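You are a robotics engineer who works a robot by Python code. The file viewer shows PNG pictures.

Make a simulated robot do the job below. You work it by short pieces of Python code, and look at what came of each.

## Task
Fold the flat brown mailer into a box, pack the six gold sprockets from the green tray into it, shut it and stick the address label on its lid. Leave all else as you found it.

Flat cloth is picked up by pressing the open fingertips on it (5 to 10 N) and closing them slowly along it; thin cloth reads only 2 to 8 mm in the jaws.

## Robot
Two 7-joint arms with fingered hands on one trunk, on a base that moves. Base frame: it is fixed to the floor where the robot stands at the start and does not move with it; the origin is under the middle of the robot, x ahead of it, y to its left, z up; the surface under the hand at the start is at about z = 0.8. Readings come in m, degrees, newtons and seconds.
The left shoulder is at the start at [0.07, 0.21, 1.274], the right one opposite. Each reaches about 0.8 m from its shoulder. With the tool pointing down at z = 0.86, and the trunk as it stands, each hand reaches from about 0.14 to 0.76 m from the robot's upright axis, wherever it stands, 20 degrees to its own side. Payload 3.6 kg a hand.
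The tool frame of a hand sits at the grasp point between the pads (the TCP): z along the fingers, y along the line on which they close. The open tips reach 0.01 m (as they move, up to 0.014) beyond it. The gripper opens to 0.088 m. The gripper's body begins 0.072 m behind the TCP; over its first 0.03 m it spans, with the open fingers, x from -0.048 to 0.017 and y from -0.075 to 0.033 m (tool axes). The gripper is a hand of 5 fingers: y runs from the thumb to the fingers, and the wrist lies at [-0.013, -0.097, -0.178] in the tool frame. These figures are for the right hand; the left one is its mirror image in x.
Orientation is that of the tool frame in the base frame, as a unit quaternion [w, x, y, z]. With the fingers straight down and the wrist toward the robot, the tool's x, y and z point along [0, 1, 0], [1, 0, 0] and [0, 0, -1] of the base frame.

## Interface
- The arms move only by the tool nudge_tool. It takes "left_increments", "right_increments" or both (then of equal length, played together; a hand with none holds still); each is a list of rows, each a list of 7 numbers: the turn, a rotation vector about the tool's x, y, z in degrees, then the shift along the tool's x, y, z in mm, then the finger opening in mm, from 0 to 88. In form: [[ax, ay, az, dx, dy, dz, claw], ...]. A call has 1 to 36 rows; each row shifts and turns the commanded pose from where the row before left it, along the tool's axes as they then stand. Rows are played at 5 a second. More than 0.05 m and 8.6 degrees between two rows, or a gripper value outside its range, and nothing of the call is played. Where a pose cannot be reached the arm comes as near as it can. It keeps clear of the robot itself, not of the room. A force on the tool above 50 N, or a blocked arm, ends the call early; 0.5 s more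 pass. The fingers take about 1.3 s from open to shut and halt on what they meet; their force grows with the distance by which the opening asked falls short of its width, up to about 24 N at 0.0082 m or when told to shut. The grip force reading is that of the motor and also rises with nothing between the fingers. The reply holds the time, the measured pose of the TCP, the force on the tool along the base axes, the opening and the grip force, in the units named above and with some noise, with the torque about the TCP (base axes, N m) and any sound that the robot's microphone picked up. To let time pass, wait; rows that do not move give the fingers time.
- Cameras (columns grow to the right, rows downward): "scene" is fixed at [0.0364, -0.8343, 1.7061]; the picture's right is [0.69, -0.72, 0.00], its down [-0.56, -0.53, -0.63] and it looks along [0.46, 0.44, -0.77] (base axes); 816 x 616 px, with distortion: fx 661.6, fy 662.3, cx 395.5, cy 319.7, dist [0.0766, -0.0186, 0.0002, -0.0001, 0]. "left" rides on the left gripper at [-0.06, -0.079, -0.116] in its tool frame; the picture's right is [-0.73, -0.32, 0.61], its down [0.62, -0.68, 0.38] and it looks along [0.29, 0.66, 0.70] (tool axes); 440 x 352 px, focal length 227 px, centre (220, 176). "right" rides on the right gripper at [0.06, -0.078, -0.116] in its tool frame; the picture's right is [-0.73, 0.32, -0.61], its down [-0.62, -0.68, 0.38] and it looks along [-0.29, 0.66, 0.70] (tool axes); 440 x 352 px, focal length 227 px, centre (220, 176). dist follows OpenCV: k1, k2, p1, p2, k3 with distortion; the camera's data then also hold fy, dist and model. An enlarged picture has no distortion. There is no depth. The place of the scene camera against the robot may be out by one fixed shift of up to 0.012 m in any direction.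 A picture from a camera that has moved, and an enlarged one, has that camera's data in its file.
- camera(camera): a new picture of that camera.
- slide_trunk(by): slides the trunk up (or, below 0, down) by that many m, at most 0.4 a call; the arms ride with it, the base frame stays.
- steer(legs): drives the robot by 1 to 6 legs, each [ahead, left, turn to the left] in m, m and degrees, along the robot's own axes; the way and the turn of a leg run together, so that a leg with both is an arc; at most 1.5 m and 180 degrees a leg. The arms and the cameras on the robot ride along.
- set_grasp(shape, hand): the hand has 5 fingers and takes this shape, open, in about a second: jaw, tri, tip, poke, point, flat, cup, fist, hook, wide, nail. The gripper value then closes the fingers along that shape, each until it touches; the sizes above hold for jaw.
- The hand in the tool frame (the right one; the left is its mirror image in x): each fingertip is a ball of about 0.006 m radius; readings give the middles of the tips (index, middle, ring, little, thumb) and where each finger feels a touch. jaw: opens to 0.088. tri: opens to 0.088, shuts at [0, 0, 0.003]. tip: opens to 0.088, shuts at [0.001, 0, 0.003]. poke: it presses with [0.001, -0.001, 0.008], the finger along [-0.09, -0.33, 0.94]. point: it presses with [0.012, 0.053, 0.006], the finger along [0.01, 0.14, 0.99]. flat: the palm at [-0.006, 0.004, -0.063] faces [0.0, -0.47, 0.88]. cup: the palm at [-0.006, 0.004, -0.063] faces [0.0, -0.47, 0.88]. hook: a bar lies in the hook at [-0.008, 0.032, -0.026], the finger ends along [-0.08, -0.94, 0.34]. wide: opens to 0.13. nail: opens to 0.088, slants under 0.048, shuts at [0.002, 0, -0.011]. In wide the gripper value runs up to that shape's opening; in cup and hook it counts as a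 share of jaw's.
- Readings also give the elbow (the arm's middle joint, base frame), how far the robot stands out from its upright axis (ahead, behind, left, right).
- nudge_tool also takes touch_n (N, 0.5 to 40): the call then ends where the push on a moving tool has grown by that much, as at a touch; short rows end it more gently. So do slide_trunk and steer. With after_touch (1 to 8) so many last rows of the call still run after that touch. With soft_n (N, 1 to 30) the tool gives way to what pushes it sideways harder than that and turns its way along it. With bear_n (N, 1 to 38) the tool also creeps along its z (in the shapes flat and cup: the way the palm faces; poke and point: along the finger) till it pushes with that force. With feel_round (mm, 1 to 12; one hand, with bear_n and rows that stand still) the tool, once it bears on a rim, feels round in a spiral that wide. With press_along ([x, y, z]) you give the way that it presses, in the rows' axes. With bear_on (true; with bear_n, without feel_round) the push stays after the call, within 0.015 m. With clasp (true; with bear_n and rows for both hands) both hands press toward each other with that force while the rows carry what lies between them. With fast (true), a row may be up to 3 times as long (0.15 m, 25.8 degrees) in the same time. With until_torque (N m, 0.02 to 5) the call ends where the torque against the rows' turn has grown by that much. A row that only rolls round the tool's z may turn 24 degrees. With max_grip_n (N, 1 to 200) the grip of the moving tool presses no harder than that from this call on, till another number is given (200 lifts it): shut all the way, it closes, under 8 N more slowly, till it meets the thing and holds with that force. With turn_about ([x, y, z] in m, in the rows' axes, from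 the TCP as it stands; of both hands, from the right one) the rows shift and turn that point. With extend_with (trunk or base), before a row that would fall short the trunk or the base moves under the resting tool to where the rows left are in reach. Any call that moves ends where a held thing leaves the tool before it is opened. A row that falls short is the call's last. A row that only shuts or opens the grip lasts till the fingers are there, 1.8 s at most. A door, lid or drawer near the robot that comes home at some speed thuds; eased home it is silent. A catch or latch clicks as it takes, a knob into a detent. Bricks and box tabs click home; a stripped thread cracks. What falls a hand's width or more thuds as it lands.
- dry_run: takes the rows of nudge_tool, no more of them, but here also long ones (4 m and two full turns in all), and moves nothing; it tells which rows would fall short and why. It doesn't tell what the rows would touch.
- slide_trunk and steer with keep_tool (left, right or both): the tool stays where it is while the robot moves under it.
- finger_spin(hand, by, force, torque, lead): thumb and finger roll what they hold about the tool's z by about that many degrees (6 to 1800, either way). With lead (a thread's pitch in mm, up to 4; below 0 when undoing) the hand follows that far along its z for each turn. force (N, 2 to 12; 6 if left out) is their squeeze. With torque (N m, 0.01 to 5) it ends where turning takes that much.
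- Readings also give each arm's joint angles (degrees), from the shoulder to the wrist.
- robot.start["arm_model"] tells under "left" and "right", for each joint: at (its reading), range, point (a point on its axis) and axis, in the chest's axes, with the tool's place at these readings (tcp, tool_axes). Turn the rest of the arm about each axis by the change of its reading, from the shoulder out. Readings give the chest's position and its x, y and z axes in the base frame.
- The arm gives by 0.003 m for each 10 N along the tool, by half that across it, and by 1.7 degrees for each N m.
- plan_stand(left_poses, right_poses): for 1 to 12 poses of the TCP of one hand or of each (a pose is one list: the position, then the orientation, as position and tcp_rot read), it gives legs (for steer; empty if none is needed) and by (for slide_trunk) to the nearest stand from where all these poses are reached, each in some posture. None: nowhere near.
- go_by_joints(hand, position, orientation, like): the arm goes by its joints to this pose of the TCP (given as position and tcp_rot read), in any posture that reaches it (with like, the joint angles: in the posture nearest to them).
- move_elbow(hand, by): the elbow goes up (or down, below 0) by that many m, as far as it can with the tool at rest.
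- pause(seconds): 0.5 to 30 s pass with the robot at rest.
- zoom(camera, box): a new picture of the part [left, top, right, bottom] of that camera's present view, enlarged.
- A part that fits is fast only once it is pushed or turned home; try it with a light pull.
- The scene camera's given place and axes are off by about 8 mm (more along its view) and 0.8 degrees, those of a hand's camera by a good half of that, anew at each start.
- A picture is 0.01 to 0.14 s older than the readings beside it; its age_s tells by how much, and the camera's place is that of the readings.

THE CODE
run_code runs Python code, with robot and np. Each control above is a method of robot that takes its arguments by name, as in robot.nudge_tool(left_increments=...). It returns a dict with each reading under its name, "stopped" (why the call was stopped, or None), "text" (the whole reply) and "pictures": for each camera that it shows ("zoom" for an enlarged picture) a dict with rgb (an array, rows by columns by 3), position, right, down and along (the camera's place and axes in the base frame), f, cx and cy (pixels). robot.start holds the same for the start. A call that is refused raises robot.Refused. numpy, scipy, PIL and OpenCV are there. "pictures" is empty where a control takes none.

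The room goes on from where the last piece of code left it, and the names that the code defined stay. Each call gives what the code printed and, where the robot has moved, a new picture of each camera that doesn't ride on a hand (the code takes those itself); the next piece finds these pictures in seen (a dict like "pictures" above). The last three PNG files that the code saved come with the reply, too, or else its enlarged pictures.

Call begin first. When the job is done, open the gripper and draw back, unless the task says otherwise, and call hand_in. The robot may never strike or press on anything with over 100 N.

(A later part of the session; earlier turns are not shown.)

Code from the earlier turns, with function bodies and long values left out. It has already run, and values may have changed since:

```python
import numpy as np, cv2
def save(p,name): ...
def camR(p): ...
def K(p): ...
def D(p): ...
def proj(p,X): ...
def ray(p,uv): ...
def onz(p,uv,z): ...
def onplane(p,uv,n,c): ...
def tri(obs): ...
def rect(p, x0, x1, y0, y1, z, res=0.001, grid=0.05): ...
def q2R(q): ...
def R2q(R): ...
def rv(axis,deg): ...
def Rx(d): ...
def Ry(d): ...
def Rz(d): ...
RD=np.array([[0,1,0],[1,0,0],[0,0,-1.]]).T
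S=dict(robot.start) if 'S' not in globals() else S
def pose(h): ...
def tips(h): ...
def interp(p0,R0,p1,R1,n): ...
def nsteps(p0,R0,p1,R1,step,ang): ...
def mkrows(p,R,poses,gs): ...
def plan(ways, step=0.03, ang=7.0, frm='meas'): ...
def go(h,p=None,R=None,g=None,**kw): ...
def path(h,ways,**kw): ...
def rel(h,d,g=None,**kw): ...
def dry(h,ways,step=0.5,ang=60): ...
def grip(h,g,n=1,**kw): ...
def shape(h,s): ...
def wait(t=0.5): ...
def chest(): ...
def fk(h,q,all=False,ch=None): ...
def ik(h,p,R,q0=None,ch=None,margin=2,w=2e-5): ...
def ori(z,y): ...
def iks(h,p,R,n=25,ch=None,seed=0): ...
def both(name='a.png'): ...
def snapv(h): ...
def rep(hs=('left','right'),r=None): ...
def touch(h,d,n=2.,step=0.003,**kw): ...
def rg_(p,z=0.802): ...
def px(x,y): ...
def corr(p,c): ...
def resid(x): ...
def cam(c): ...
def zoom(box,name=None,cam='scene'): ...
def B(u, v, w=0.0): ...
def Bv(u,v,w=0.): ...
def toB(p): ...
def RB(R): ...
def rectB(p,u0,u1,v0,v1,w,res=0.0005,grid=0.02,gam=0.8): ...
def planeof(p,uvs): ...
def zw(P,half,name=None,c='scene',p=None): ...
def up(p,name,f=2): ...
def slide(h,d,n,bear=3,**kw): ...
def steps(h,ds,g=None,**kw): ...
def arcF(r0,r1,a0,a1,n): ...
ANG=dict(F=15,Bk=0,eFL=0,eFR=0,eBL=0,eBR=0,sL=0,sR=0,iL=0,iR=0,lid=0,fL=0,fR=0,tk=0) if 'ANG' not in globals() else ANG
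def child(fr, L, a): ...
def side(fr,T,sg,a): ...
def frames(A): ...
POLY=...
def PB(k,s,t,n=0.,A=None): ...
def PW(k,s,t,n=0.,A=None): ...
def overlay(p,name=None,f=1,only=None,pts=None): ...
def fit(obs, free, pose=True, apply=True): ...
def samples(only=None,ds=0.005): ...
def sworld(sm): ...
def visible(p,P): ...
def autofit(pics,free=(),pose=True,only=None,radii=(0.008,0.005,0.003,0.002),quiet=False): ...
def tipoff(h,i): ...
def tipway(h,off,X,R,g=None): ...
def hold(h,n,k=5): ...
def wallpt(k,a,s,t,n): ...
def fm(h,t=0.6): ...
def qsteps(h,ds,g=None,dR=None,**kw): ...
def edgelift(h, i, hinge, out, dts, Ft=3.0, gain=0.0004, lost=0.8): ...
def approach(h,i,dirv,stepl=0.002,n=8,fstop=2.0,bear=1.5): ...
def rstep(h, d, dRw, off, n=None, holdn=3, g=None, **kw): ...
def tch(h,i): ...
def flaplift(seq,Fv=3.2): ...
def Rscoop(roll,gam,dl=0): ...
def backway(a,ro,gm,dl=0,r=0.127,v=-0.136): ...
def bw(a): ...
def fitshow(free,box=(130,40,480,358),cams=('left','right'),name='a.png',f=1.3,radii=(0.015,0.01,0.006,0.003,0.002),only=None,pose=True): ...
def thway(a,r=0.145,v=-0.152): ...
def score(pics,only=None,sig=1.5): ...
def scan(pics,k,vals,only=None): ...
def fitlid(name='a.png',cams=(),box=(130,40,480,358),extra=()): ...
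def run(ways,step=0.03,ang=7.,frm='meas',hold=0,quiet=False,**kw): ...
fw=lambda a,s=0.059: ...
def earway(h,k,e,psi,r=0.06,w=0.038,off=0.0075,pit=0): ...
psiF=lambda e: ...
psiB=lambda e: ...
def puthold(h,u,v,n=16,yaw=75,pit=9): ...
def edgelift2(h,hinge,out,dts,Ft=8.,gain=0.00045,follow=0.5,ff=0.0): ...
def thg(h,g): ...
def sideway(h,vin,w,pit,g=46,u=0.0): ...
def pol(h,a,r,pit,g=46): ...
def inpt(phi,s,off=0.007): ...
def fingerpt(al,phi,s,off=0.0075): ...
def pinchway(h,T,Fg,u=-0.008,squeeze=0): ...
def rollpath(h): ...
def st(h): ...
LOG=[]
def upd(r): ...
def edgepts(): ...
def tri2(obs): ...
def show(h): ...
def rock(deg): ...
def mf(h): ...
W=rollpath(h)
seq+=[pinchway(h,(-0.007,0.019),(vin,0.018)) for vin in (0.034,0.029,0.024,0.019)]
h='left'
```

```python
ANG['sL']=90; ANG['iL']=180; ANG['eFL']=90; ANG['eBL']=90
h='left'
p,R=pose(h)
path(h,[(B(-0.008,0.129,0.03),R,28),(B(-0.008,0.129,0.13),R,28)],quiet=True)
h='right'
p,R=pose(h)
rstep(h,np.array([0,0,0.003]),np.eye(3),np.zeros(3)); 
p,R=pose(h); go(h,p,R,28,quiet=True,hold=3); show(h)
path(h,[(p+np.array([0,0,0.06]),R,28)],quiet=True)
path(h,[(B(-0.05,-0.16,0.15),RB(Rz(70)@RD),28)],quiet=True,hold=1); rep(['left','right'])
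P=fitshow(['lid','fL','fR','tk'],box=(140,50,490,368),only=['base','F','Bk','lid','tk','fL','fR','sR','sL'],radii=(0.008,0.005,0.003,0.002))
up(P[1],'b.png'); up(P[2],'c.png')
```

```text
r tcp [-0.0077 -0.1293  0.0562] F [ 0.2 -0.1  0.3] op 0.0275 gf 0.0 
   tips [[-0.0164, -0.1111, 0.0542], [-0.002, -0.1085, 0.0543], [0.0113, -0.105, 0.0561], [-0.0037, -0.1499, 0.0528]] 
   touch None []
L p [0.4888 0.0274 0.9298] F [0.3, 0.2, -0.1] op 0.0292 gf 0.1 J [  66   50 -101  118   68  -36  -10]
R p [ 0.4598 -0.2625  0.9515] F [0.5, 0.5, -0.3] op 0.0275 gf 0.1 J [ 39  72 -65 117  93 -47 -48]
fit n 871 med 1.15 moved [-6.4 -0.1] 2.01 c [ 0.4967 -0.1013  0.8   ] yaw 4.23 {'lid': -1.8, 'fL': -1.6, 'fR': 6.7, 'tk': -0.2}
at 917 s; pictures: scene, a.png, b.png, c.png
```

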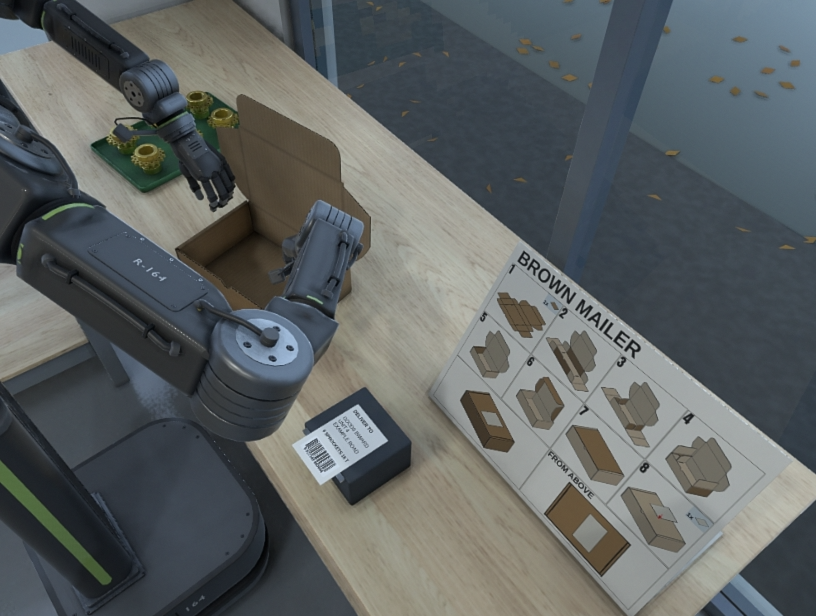

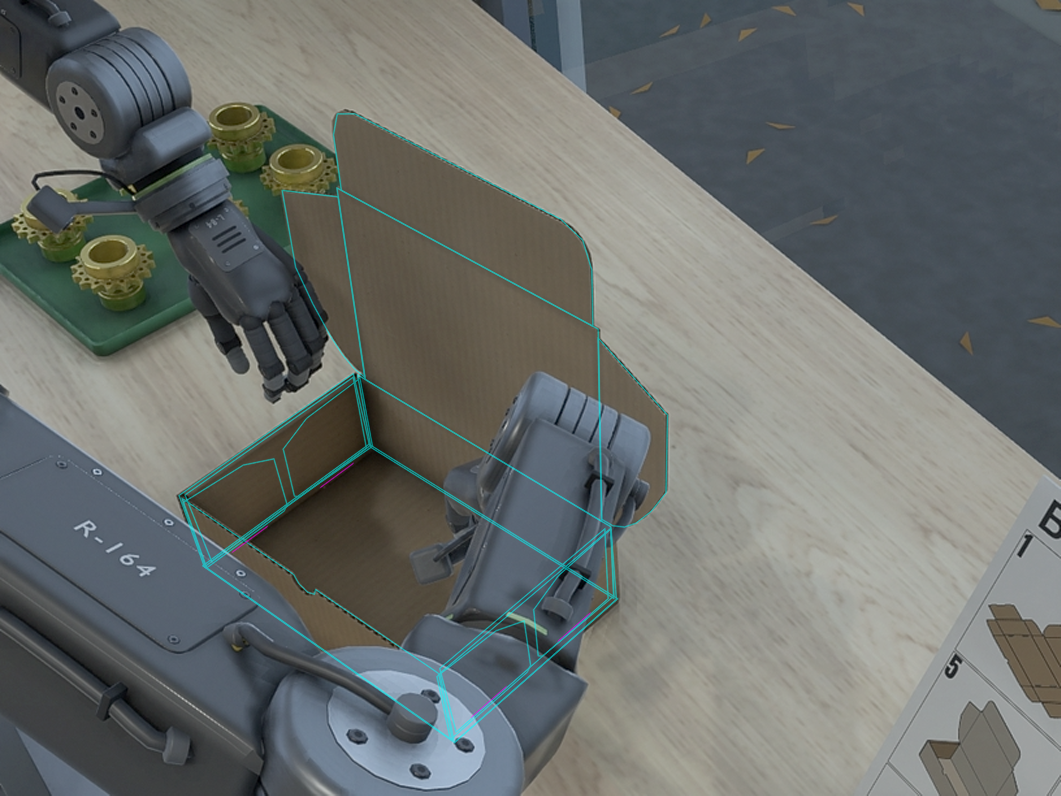

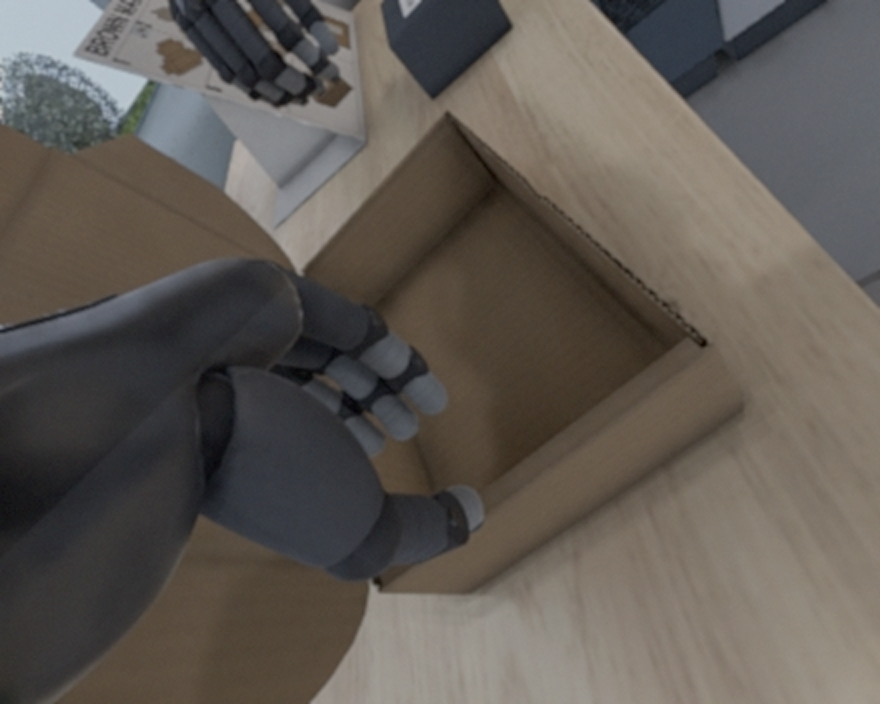

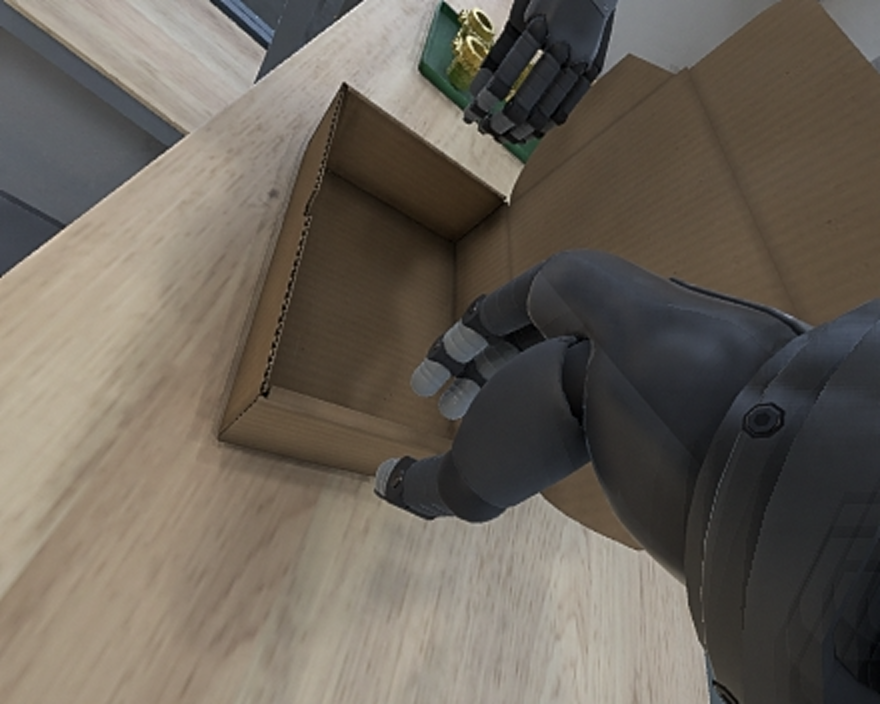

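```python
h='left'
p,R=pose(h)
Wv=[(p+np.array([-0.02,0.06,0.03]),Rz(-70)@RD,60),(np.array([0.45,0.36,0.98]),Rz(10)@RD,60)]
r=dry(h,Wv)
path(h,Wv,quiet=True,hold=2); rep(h)
zs=zw(np.array([0.635,0.375,0.83]),80); up(zs,'a.png',1.4)
pl=cam('left'); up(pl,'b.png')
```

```text
every row is in reach
left fingertips at the last pose, as now bent (base frame): [[0.472, 0.359, 0.978], [0.469, 0.373, 0.977], [0.468, 0.387, 0.98], [0.467, 0.4, 0.99], [0.432, 0.357, 0.978]]
L p [0.4515 0.3603 0.9794] F [0.5, 0.4, 0.4] op 0.0576 gf 0.0 J [  55  110 -100  140   13  -42   90]
   stop: None | left_mean force: [-0.28, 0.74, -0.35] ; right_mean force: [-0.09, 0.22, 0.28]
at 920 s; pictures: scene, a.png, b.png
```

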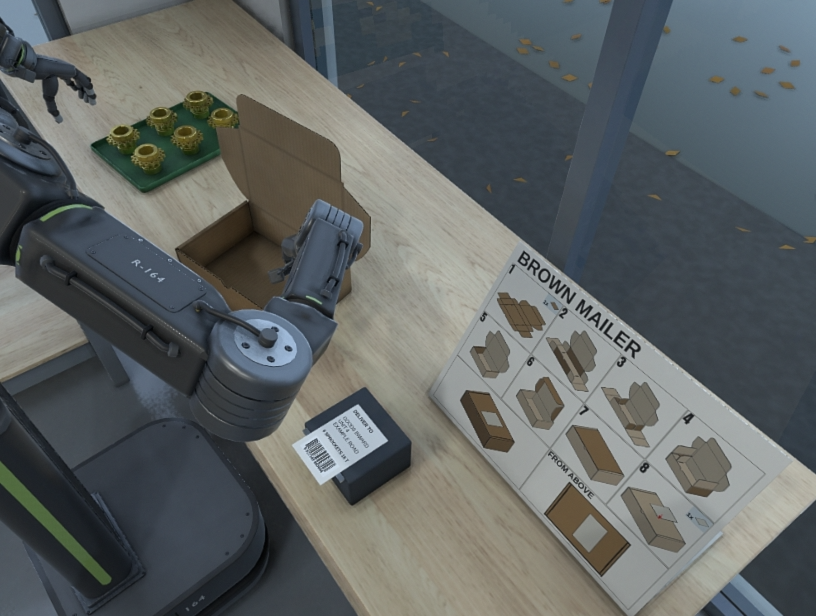

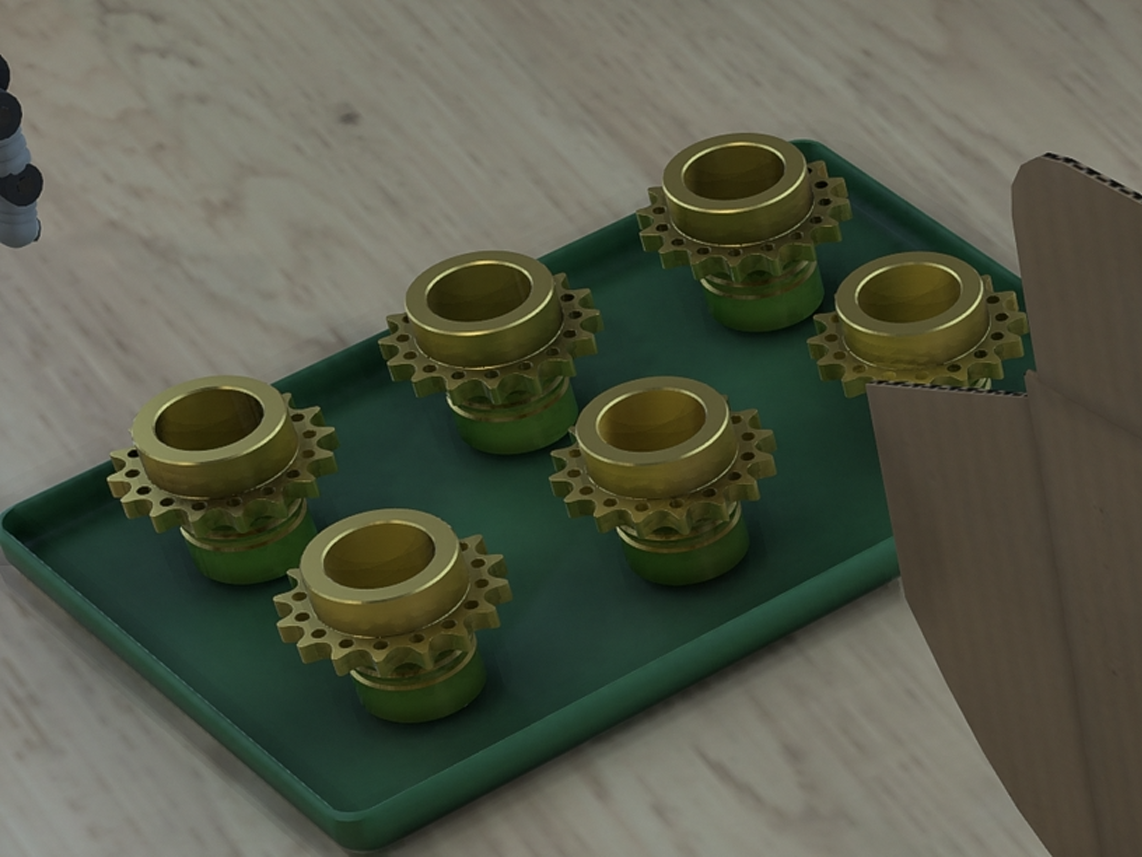

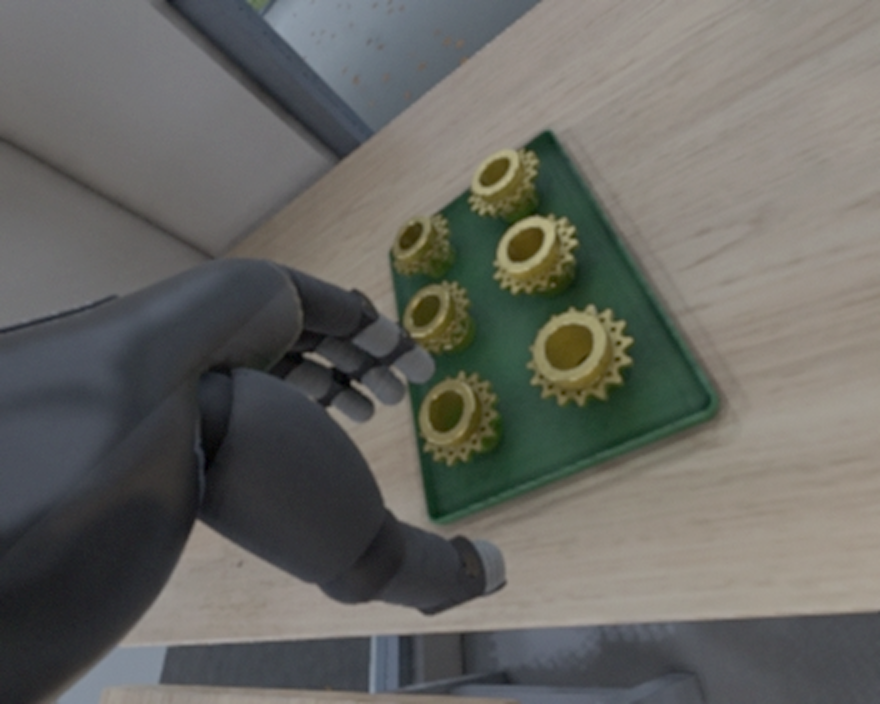

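```python
obs={'A':((380,555),(570,348)),'B':((653,420),(526,245)),'C':((909,293),(496,172)),'D':((208,420),(448,411)),'E':((479,292),(427,311)),'F':((734,172),(409,237))}
SP={}
for k,(a,b) in obs.items():
    X=tri2([(zs,np.array(a)/1.4),(pl,np.array(b)/2)]); SP[k]=X
    print(k,X.round(4),(proj(zs,X)[0]*1.4-a).round(1),(proj(pl,X)[0]*2-b).round(1))
X=SP['A']; d=(X-np.array(zs['position']))@np.array(zs['along']); s=d/zs['f']/1.4
print('scale',s,'hub',160*s,'bore',112*s,'teeth',240*s,'foot',135*s)
def circ(c,r,n=48): t=np.linspace(0,2*np.pi,n); return np.c_[c[0]+r*np.cos(t),c[1]+r*np.sin(t),np.full(n,c[2])]
def drawsp(p,Cs,name,f=1.4,prof=None):
    im=np.asarray(p['rgb'])
    if p.get('name')=='left': im=np.clip(255*(im/255.)**0.7*1.15,0,255).astype(np.uint8)
    im=cv2.resize(im,None,fx=f,fy=f,interpolation=cv2.INTER_CUBIC).copy()
    for c in Cs:
        for r,dz,col in prof or PROF:
            q=proj(p,circ(np.array(c)+[0,0,dz],r))*f+(f-1)/2
            cv2.polylines(im,[np.round(q*8).astype(np.int32)],False,col,1,cv2.LINE_AA,3)
    save(im,name)
PROF=[(0.0215,0,(255,0,0)),(0.0215,-0.015,(255,0,255)),(0.032,-0.016,(0,255,255)),(0.032,-0.021,(0,255,255)),(0.019,-0.053,(255,255,255))]
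drawsp(zs,SP.values(),'a.png')
```

```text
A [0.5435 0.335  0.8495] [-3.1  4.9] [-1.6 -2.4]
B [0.6406 0.332  0.8487] [-1.2  4.5] [-1.4 -1.3]
C [0.7363 0.328  0.8487] [-0.4  5. ] [-1.4 -1.1]
D [0.5452 0.4281 0.852 ] [-1.7  3.1] [-0.9 -1.3]
E [0.643  0.4276 0.8491] [-0.8  5.1] [-1.5 -1.3]
F [0.7419 0.4278 0.8472] [0.  1.9] [-0.5 -0.3]
scale 0.0002993388898365968 hub 0.04789422237385549 bore 0.03352595566169884 teeth 0.07184133356078323 foot 0.04041075012794056
at 920 s; pictures: a.png
```

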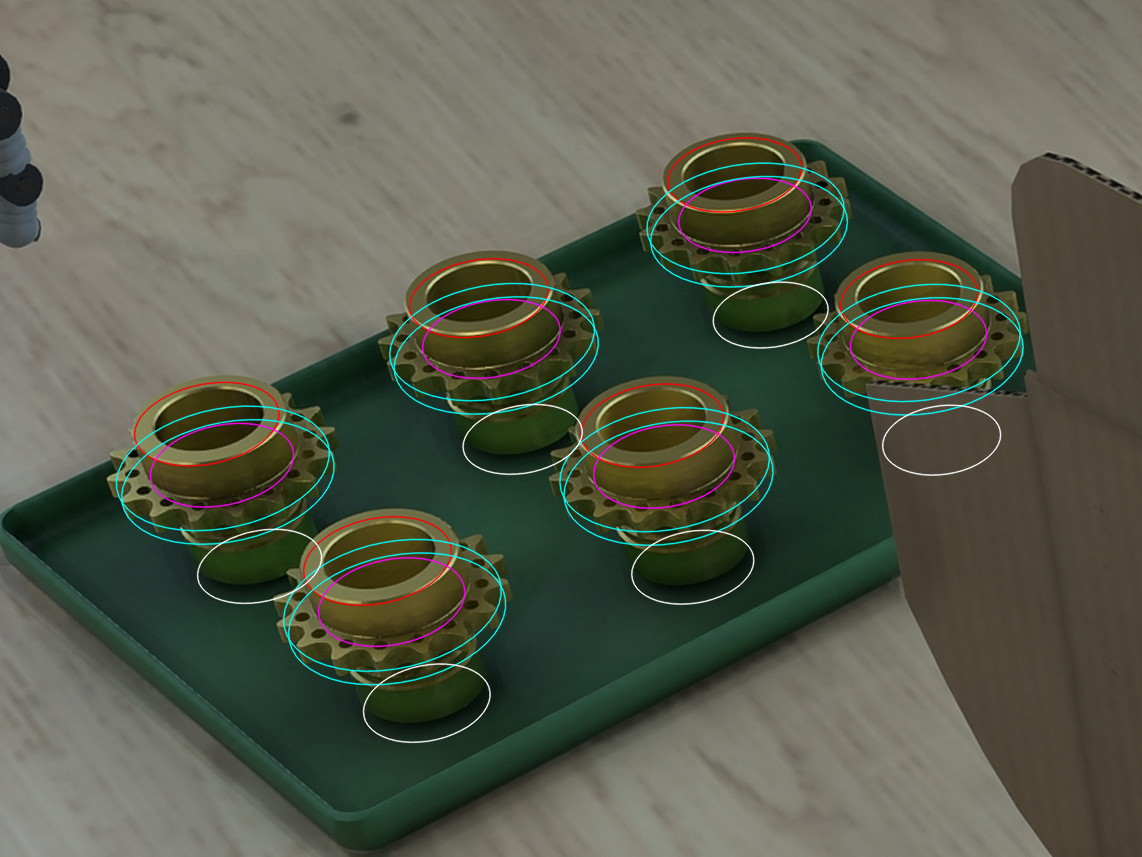

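```python
h='right'
Wv=[(np.array([0.40,-0.30,0.94]),Rz(55)@RD,28),(np.array([0.38,-0.31,0.905]),Rz(45)@RD,28)]
r=dry(h,Wv)
path(h,Wv,quiet=True); rep(h); print(S['right_elbow'])
h='left'
shape(h,'tip'); grip(h,20)
p,R=pose(h); print(np.array(S['left_fingertips']))
def spway(c,yaw,dz,g=None,off=0.0195):
    R=Rz(yaw)@RD
    return (np.array(c)-R[:,1]*off+np.array([0,0,dz]),R,g)
path(h,[spway(SP['A'],5,0.09),spway(SP['A'],5,0.045)],quiet=True,hold=2); rep(h)
pl=cam('left'); zl=zw(SP['A']+[0,0,-0.015],75,c='left',p=pl)
PROF=[(0.023,0,(255,0,0)),(0.016,0,(255,0,0)),(0.023,-0.013,(255,0,255)),(0.0345,-0.013,(0,255,255)),(0.0345,-0.018,(0,255,255)),(0.020,-0.047,(255,255,255))]
drawsp(zl,[SP['A']],'a.png',2)
zs=zw(SP['A']+[0,0,-0.015],35); drawsp(zs,[SP['A']],'b.png',1.2)
up(cam('right'),'c.png')
```

```text
every row is in reach
right fingertips at the last pose, as now bent (base frame): [[0.391, -0.294, 0.901], [0.401, -0.305, 0.901], [0.41, -0.314, 0.904], [0.421, -0.322, 0.914], [0.365, -0.327, 0.901]]
R p [ 0.3797 -0.3122  0.9045] F [-0.7, -0.5, -0.5] op 0.0275 gf 0.0 J [ 23  88 -72 127  57 -17  -4]
[0.1367, -0.5254, 1.269]
L p [0.4519 0.3586 0.9804] F [0.1, 0.2, -0.6] op 0.0175 gf 0.1 J [  54  110 -100  140   13  -42   89]
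   stop: None | left_mean force: [-0.15, -0.01, -0.07] ; right_mean force: [0.08, 0.18, -0.13]
[[-0.0008  0.0141  0.0033]
 [ 0.0072 -0.0028 -0.0391]
 [ 0.0209 -0.0054 -0.0468]
 [ 0.0314 -0.0054 -0.0516]
 [ 0.     -0.0159  0.0017]]
L p [0.5225 0.3352 0.894 ] F [-0.1, 0.8, -0.5] op 0.0186 gf 0.1 J [ 51  87 -99 121   7 -42  94]
   stop: None | left_mean force: [0.07, -0.2, -0.41] ; right_mean force: [0.1, 0.17, 0.13]
at 927 s; pictures: scene, a.png, b.png, c.png
```

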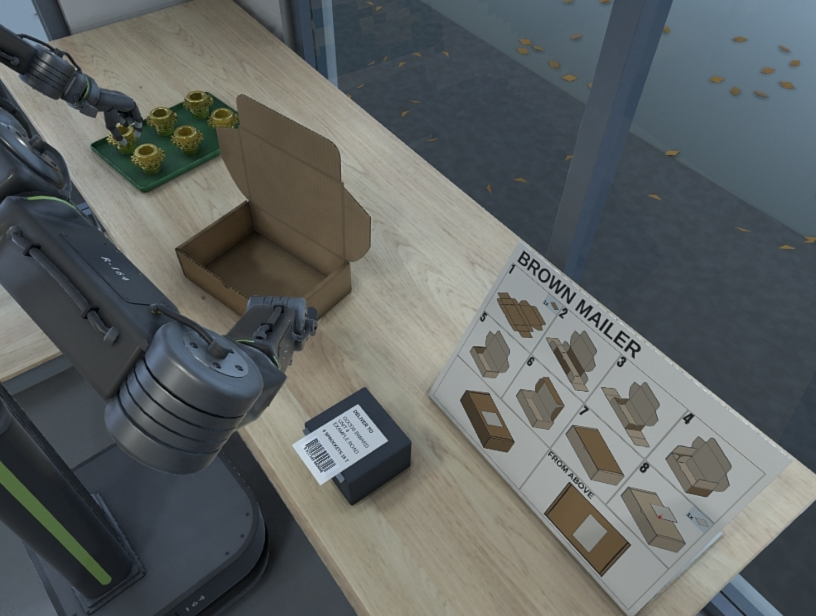

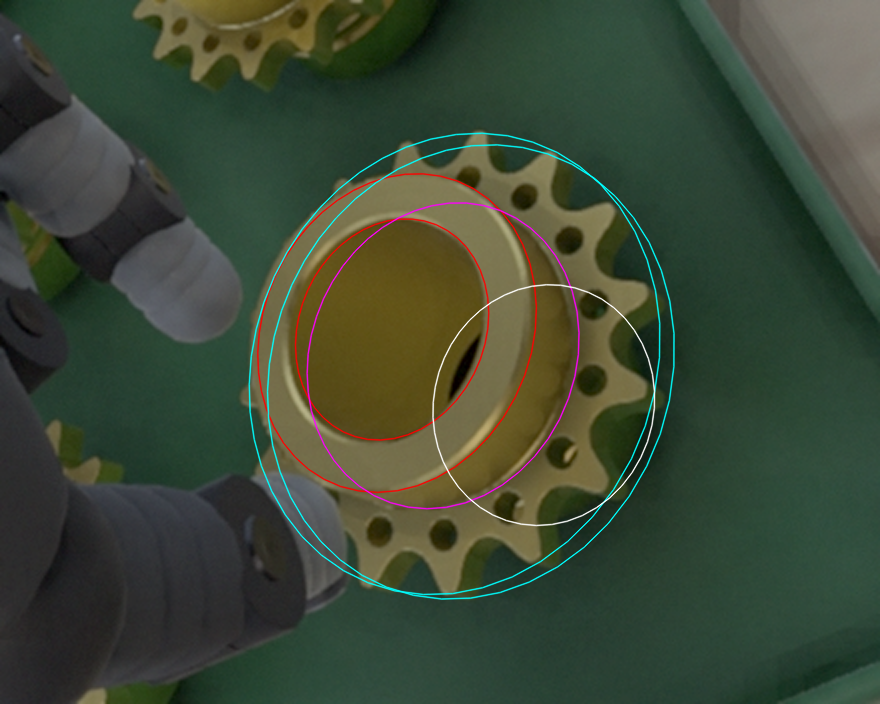

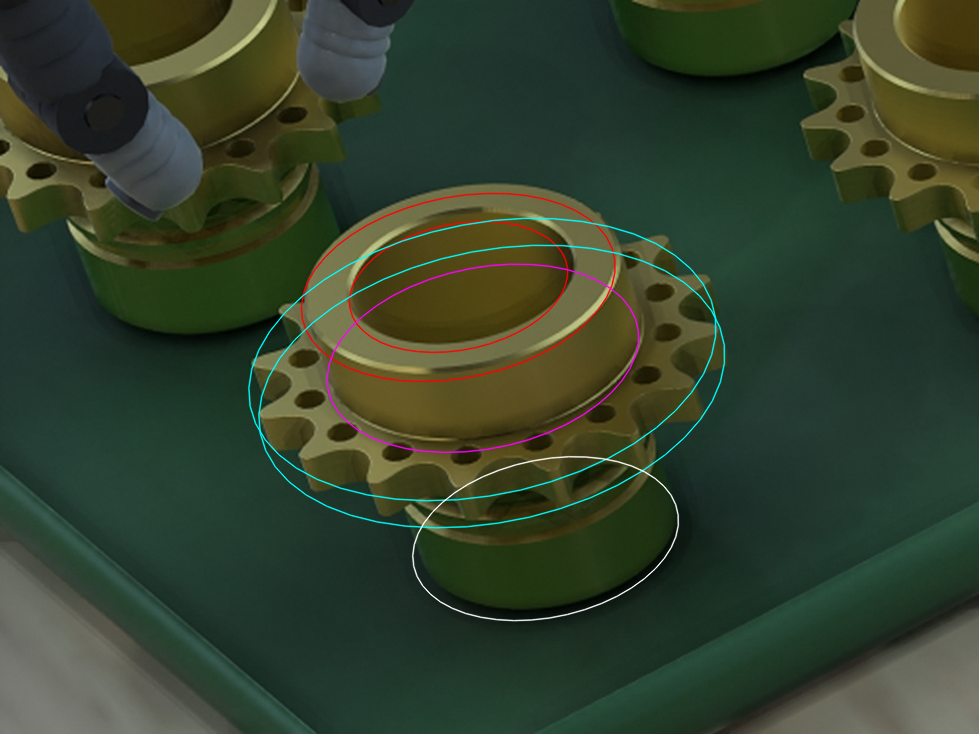

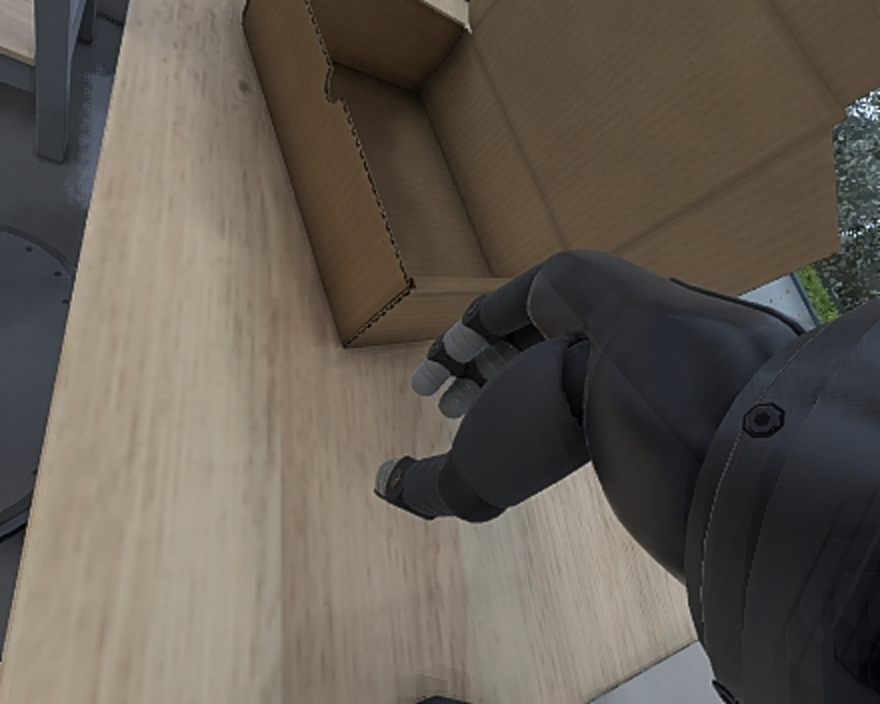

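```python
h='left'
for k in SP: SP[k][2]=0.851
SP['A'][:2]+=[0.0005,0.0005]
path(h,[spway(SP['A'],5,0.016)],quiet=True,hold=2)
r=path(h,[spway(SP['A'],5,-0.003)],quiet=True,step=0.003,touch_n=2.0,hold=1); print(r['stopped']); rep(h); print(tips(h)[[0,4]].round(4))
up(zw(SP['A']+[0,0,-0.01],75,c='left'),'a.png'); zw(SP['A']+[0,0,-0.005],35,'b.png')
```

```text
None
L p [0.5273 0.3347 0.8479] F [0.3, 0.2, 1.1] op 0.0186 gf 0.0 J [  47   80 -102  112   -2  -40  104]
   stop: None | left_touch: [-, -, -, -, [-0.0002, -0.016, 0.0091]]
[[0.5433 0.3366 0.8443]
 [0.5102 0.3332 0.8451]]
at 930 s; pictures: scene, a.png, b.png
```

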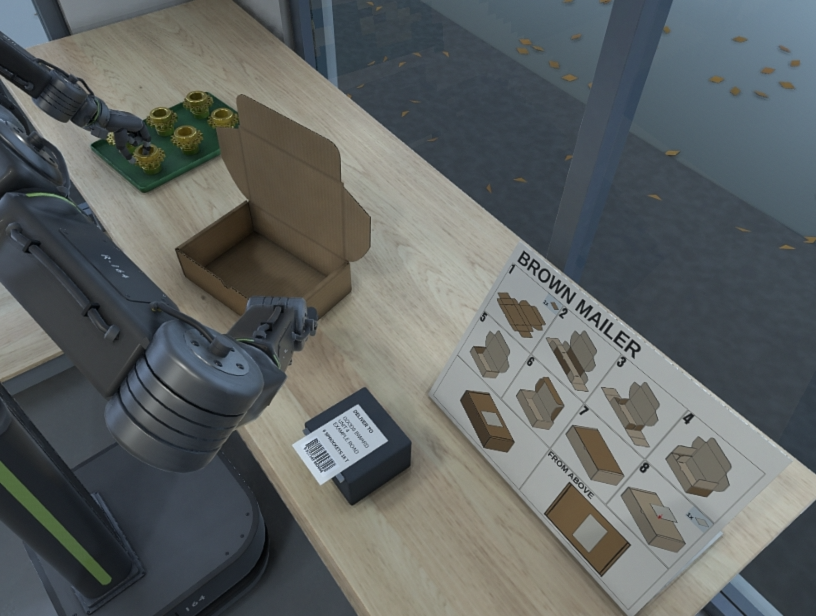

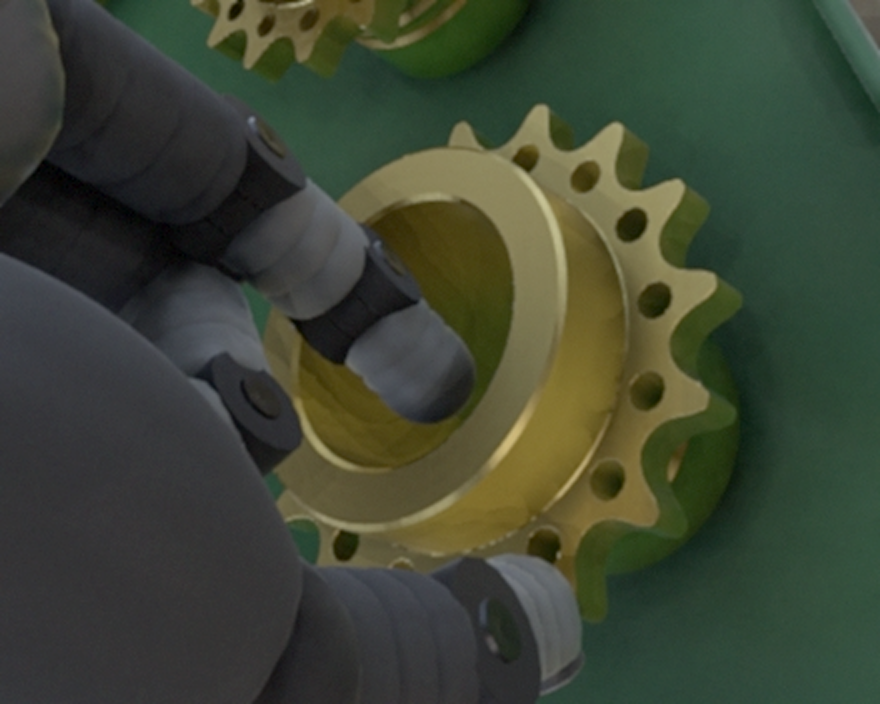

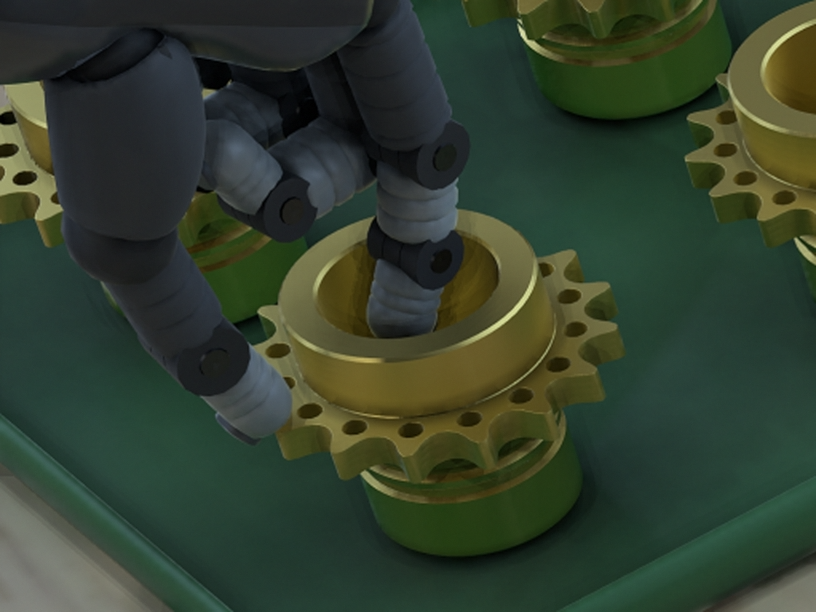

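```python
h='left'
path(h,[spway(SP['A'],5,-0.0017)],quiet=True,hold=2); rep(h)
p,R=pose(h); go(h,p,R,10,quiet=True,hold=1); go(h,p,R,0,quiet=True,hold=4); show(h)
p,R=pose(h); path(h,[(p+[0,0,0.02],R)],quiet=True,step=0.007,hold=4); show(h); print(S['left_wrist_torque'])
up(zw(SP['A']+[0,0,0.01],75,c='left'),'a.png'); zw(SP['A']+[0,0,0.005],35,'b.png')
```

```text
L p [0.5252 0.3333 0.8478] F [0.0, 0.0, 0.3] op 0.0186 gf 0.1 J [  47   80 -102  113   -2  -40  104]
   stop: None | left_mean force: [0.24, -0.09, 0.09] ; right_mean force: [0.0, 0.13, -0.01]
l tcp [0.06   0.4314 0.0479] F [ 0.2 -0.  -0.3] op 0.0044 gf 17.4 
   tips [[0.0645, 0.4304, 0.0457], [0.0595, 0.4383, 0.0968], [0.0559, 0.4526, 0.103], [0.0523, 0.4339, 0.0471]] 
   touch [[0.0617, 0.431, 0.0462], None, None, None, [0.057, 0.4321, 0.0466]] []
L p [0.5251 0.3308 0.8703] F [0.5, -0.4, 0.0] op 0.0002 gf 15.7 J [  49   84 -101  118    3  -41   98]
   stop: stopped in row 7 (left hand): the held thing left the tool; the commanded pose is now the measured one | left_mean force: [-0.19, 0.08, -1.57] ; right_mean force: [-0.39, -0.04, 0.21] ; stopped in row 7 (left hand): the held thing left the tool; the commanded pose is now the measured one
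    left off target by [ 0.0003 -0.0025  0.0024] 0.2 deg
l tcp [0.0602 0.4288 0.0703] F [-0.2  0.1 -1.6] op 0.0002 gf 15.7 
   tips [[0.0605, 0.4264, 0.0674], [0.0564, 0.4354, 0.1109], [0.054, 0.4506, 0.1172], [0.0656, 0.4184, 0.07]] 
   touch None ['stopped in row 7 (left hand): the held thing left the tool; the commanded pose is now the measured one']
[-0.01, 0.0, 0.02]
at 936 s; pictures: scene, a.png, b.png
```

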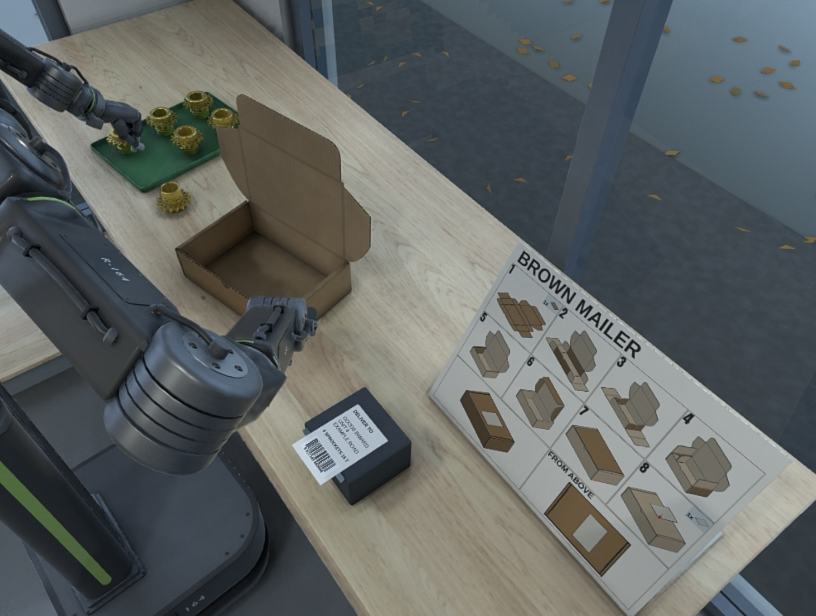

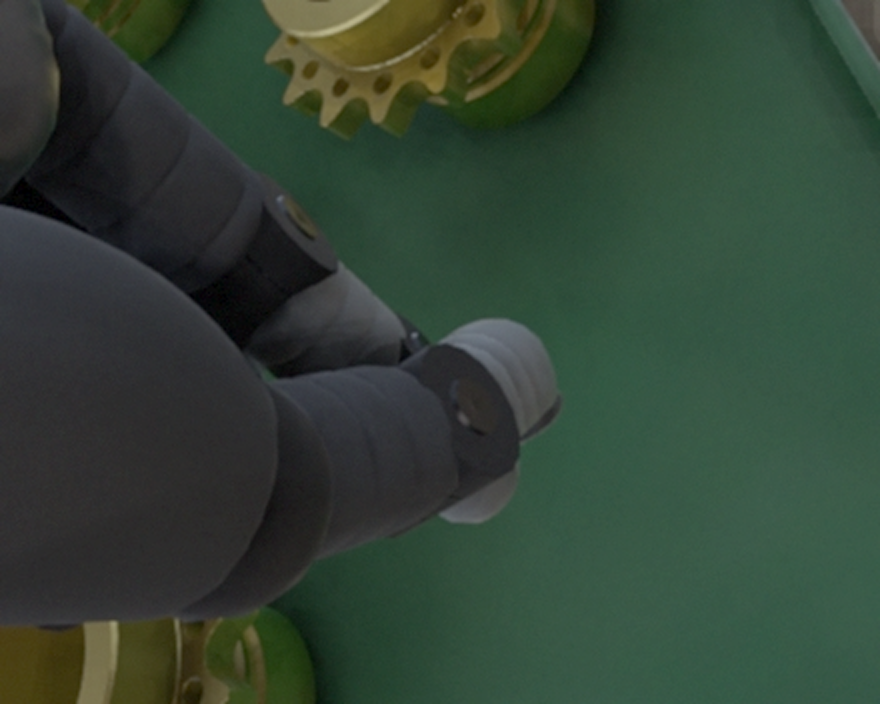

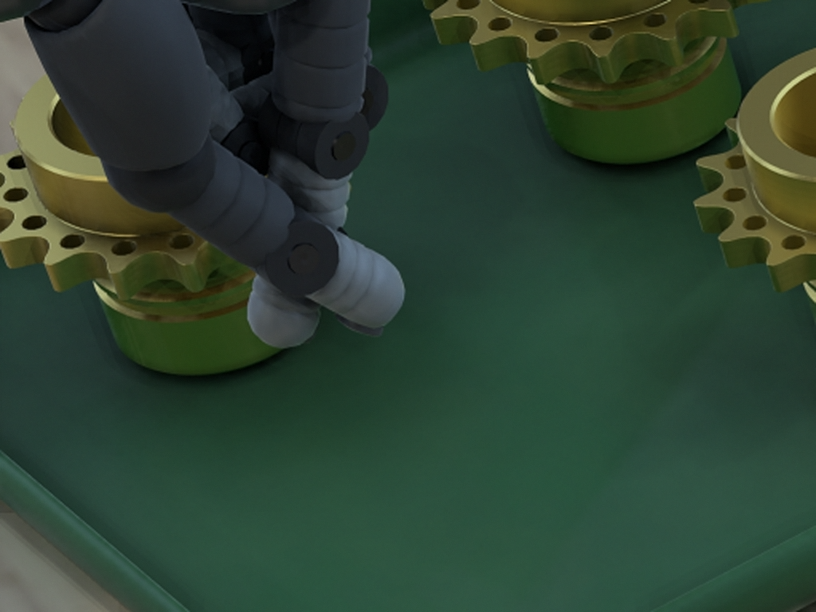

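```python
h='left'
p,R=pose(h); path(h,[(p+[0,0,0.03],R,0)],quiet=True)
grip(h,40)
path(h,[(np.array([0.45,0.27,0.93]),Rz(0)@RD,60)],quiet=True,hold=2)
shape(h,'tri'); grip(h,60); print(np.array(S['left_fingertips']))
zs=zw(np.array([0.60,0.32,0.83]),100); drawsp(zs,[SP[k] for k in 'BCDEF'],'a.png',1.3)
pl=cam('left'); drawsp(pl,[SP[k] for k in 'BCDEF'],'b.png',2)
z3=zoom((140,170,210,223),'c.png')
print(LOG)
```

```text
L p [0.5229 0.3318 0.9   ] F [0.5, -0.3, -0.1] op 0.0391 gf 0.2 J [ 51  88 -99 122   9 -42  93]
   stop: None | left_mean force: [0.1, 0.25, 0.1] ; right_mean force: [-0.05, 0.0, 0.14]
L p [0.4509 0.2698 0.9293] F [0.7, 0.6, 0.1] op 0.0612 gf 0.1 J [  47   91 -101  141   -1  -54   96]
   stop: None | left_mean force: [0.03, 0.06, 0.13] ; right_mean force: [-0.08, 0.09, -0.01]
[[-0.0069  0.0351  0.0031]
 [ 0.0079  0.0356  0.0024]
 [ 0.0216 -0.0065 -0.0462]
 [ 0.0299 -0.0057 -0.0522]
 [ 0.0005 -0.0373  0.0035]]
[(758.5, 'heard: click, click'), (779.4, "stopped in row 9 (right hand): the force on the tool changed by as much as was asked; the commanded pose now lies on the row's line, as far along as the tool got"), (785.2, "stopped in row 7 (left hand): the force on the tool changed by as much as was asked; the commanded pose now lies on the row's line, as far along as the tool got"), (819.2, "stopped in row 4 (left hand): the force on the tool changed by as much as was asked; the commanded pose now lies on the row's line, as far along as the tool got"), (902.4, 'heard: click, click'), (908.8, 'heard: click, click'), (935.2, 'stopped in row 7 (left hand): the held thing left the tool; the commanded pose is now the measured one')]
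at 942 s; pictures: scene, a.png, b.png, c.png
```

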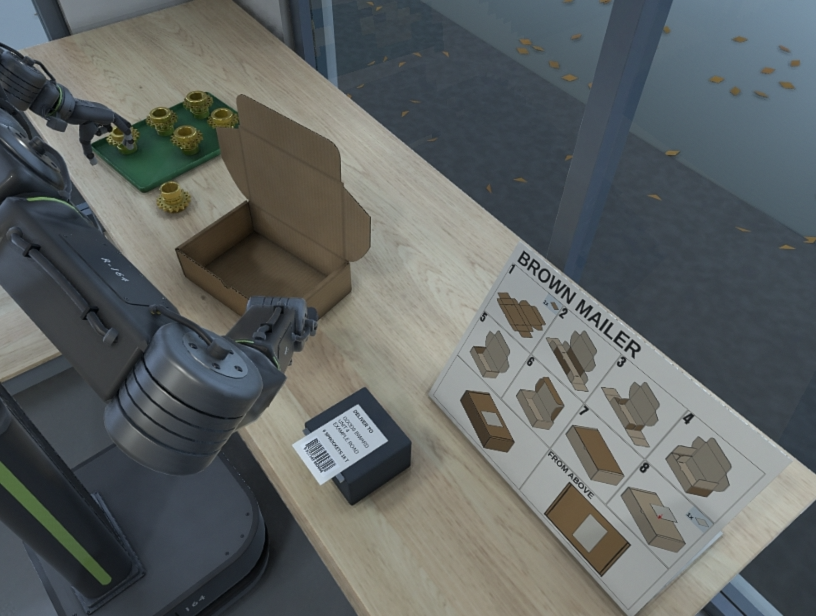

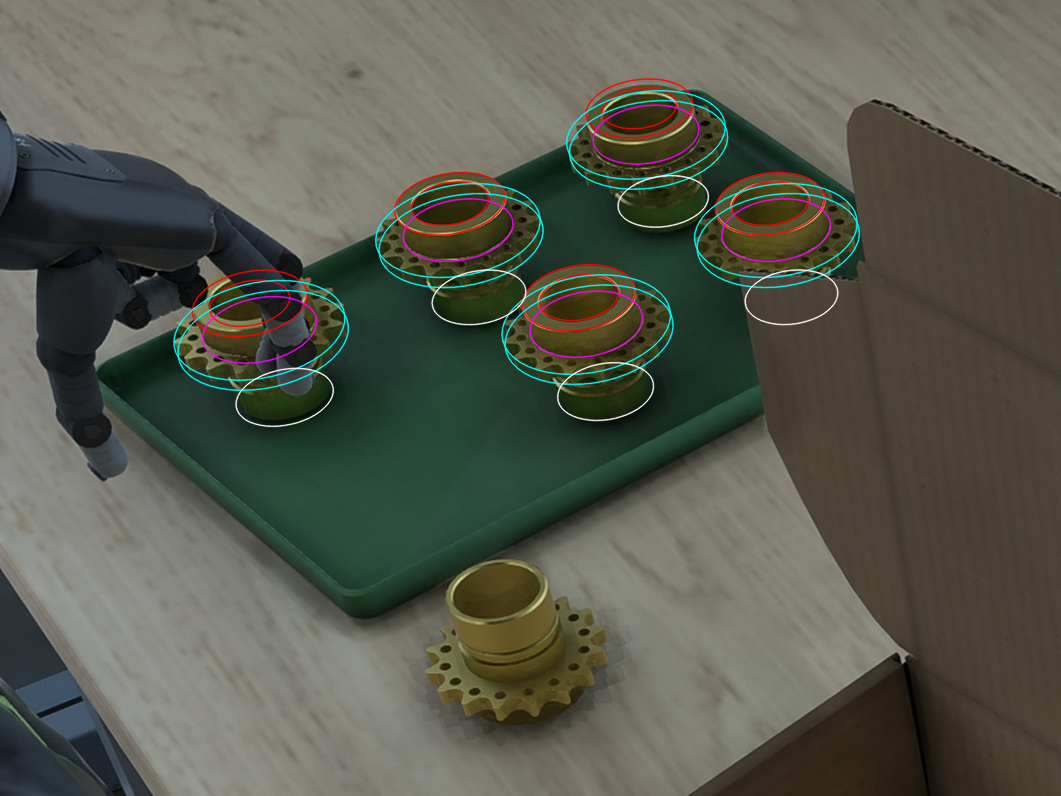

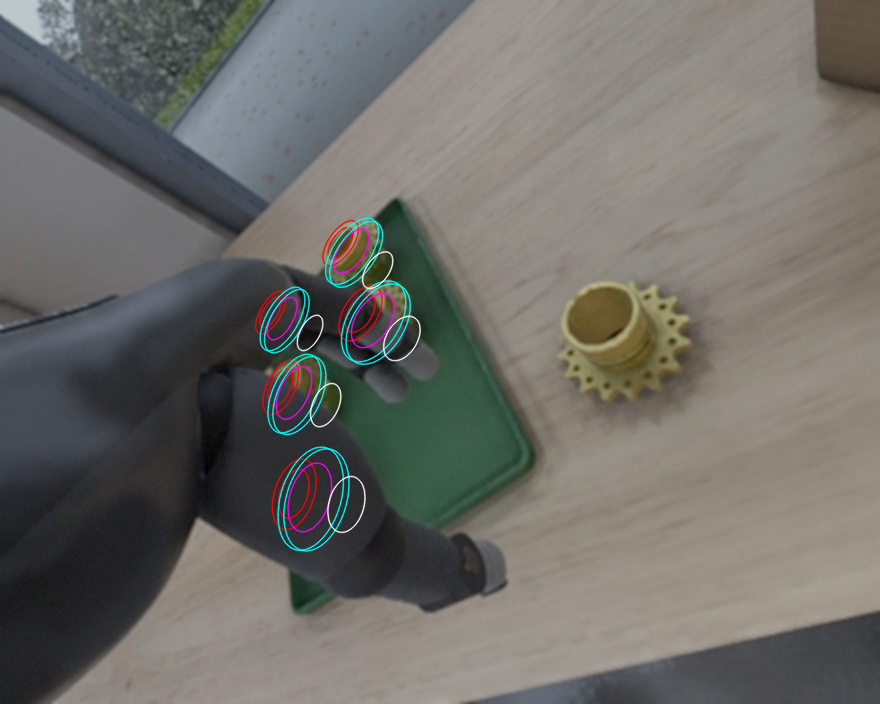

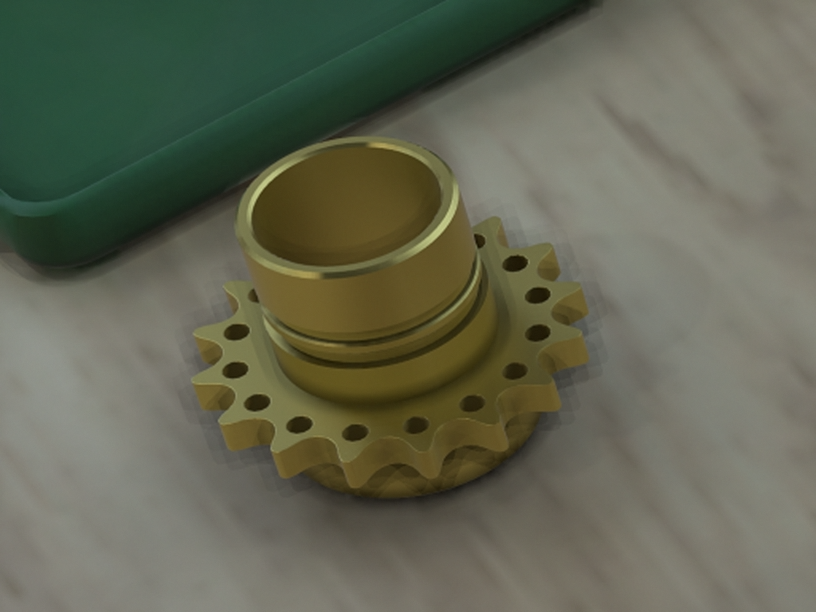

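```python
P=fitshow(['lid','fL','fR','tk'],box=(150,80,400,340),cams=('right',),only=['base','F','Bk','lid','tk','fL','fR','sR','sL'],radii=(0.005,0.003,0.002),name=None)
z=zoom((205,85,385,221)); up(z,'a.png',1.5)
z=zoom((170,190,380,349)); up(z,'b.png',1.5)
z=zoom((440,380,720,616)); up(z,'c.png',1.5)
for k,v in POLY.items(): print(k,np.round(v,4).tolist() if not isinstance(v,dict) else v)
```

```text
fit n 595 med 0.58 moved [-1.7 -1. ] -0.22 c [ 0.4951 -0.1025  0.8   ] yaw 4.01 {'lid': -2.4, 'fL': -0.6, 'fR': 6.3, 'tk': 0.1}
base [[-0.085, -0.132], [0.085, -0.132], [0.085, 0.132], [-0.085, 0.132]]
F [[0.0, -0.129], [0.073, -0.129], [0.073, -0.011], [0.066, -0.008], [0.0625, 0.0], [0.066, 0.008], [0.073, 0.011], [0.073, 0.129], [0.0, 0.129]]
Bk [[0.0, -0.129], [0.0735, -0.129], [0.0735, 0.129], [0.0, 0.129]]
lid [[0.0, -0.1205], [0.165, -0.1205], [0.165, 0.1205], [0.0, 0.1205]]
tk [[0.0, -0.116], [0.042, -0.116], [0.06, -0.109], [0.067, -0.091], [0.067, 0.091], [0.06, 0.109], [0.042, 0.116], [0.0, 0.116]]
eFL [[0.0, 0.001], [0.077, 0.001], [0.081, 0.005], [0.081, 0.053], [0.055, 0.066], [0.0, 0.07]]
eBL [[0.0, 0.001], [0.077, 0.001], [0.081, 0.005], [0.081, 0.053], [0.055, 0.066], [0.0, 0.07]]
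fL [[0.0, 0.002], [0.012, 0.004], [0.024, 0.011], [0.036, 0.023], [0.051, 0.044], [0.065, 0.07], [0.065, 0.135], [0.0, 0.158]]
sL [[0.0, -0.0845], [0.075, -0.0845], [0.075, 0.0845], [0.0, 0.0845]]
iL [[0.0, -0.0815], [0.0715, -0.079], [0.0715, 0.079], [0.0, 0.0815]]
eFR [[0.0, 0.001], [0.077, 0.001], [0.081, 0.005], [0.081, 0.053], [0.055, 0.066], [0.0, 0.07]]
eBR [[0.0, 0.001], [0.077, 0.001], [0.081, 0.005], [0.081, 0.053], [0.055, 0.066], [0.0, 0.07]]
fR [[0.0, 0.002], [0.012, 0.004], [0.024, 0.011], [0.036, 0.023], [0.051, 0.044], [0.065, 0.07], [0.065, 0.135], [0.0, 0.158]]
sR [[0.0, -0.0845], [0.075, -0.0845], [0.075, 0.0845], [0.0, 0.0845]]
iR [[0.0, -0.0815], [0.0715, -0.079], [0.0715, 0.079], [0.0, 0.0815]]
at 942 s; pictures: a.png, b.png, c.png
```

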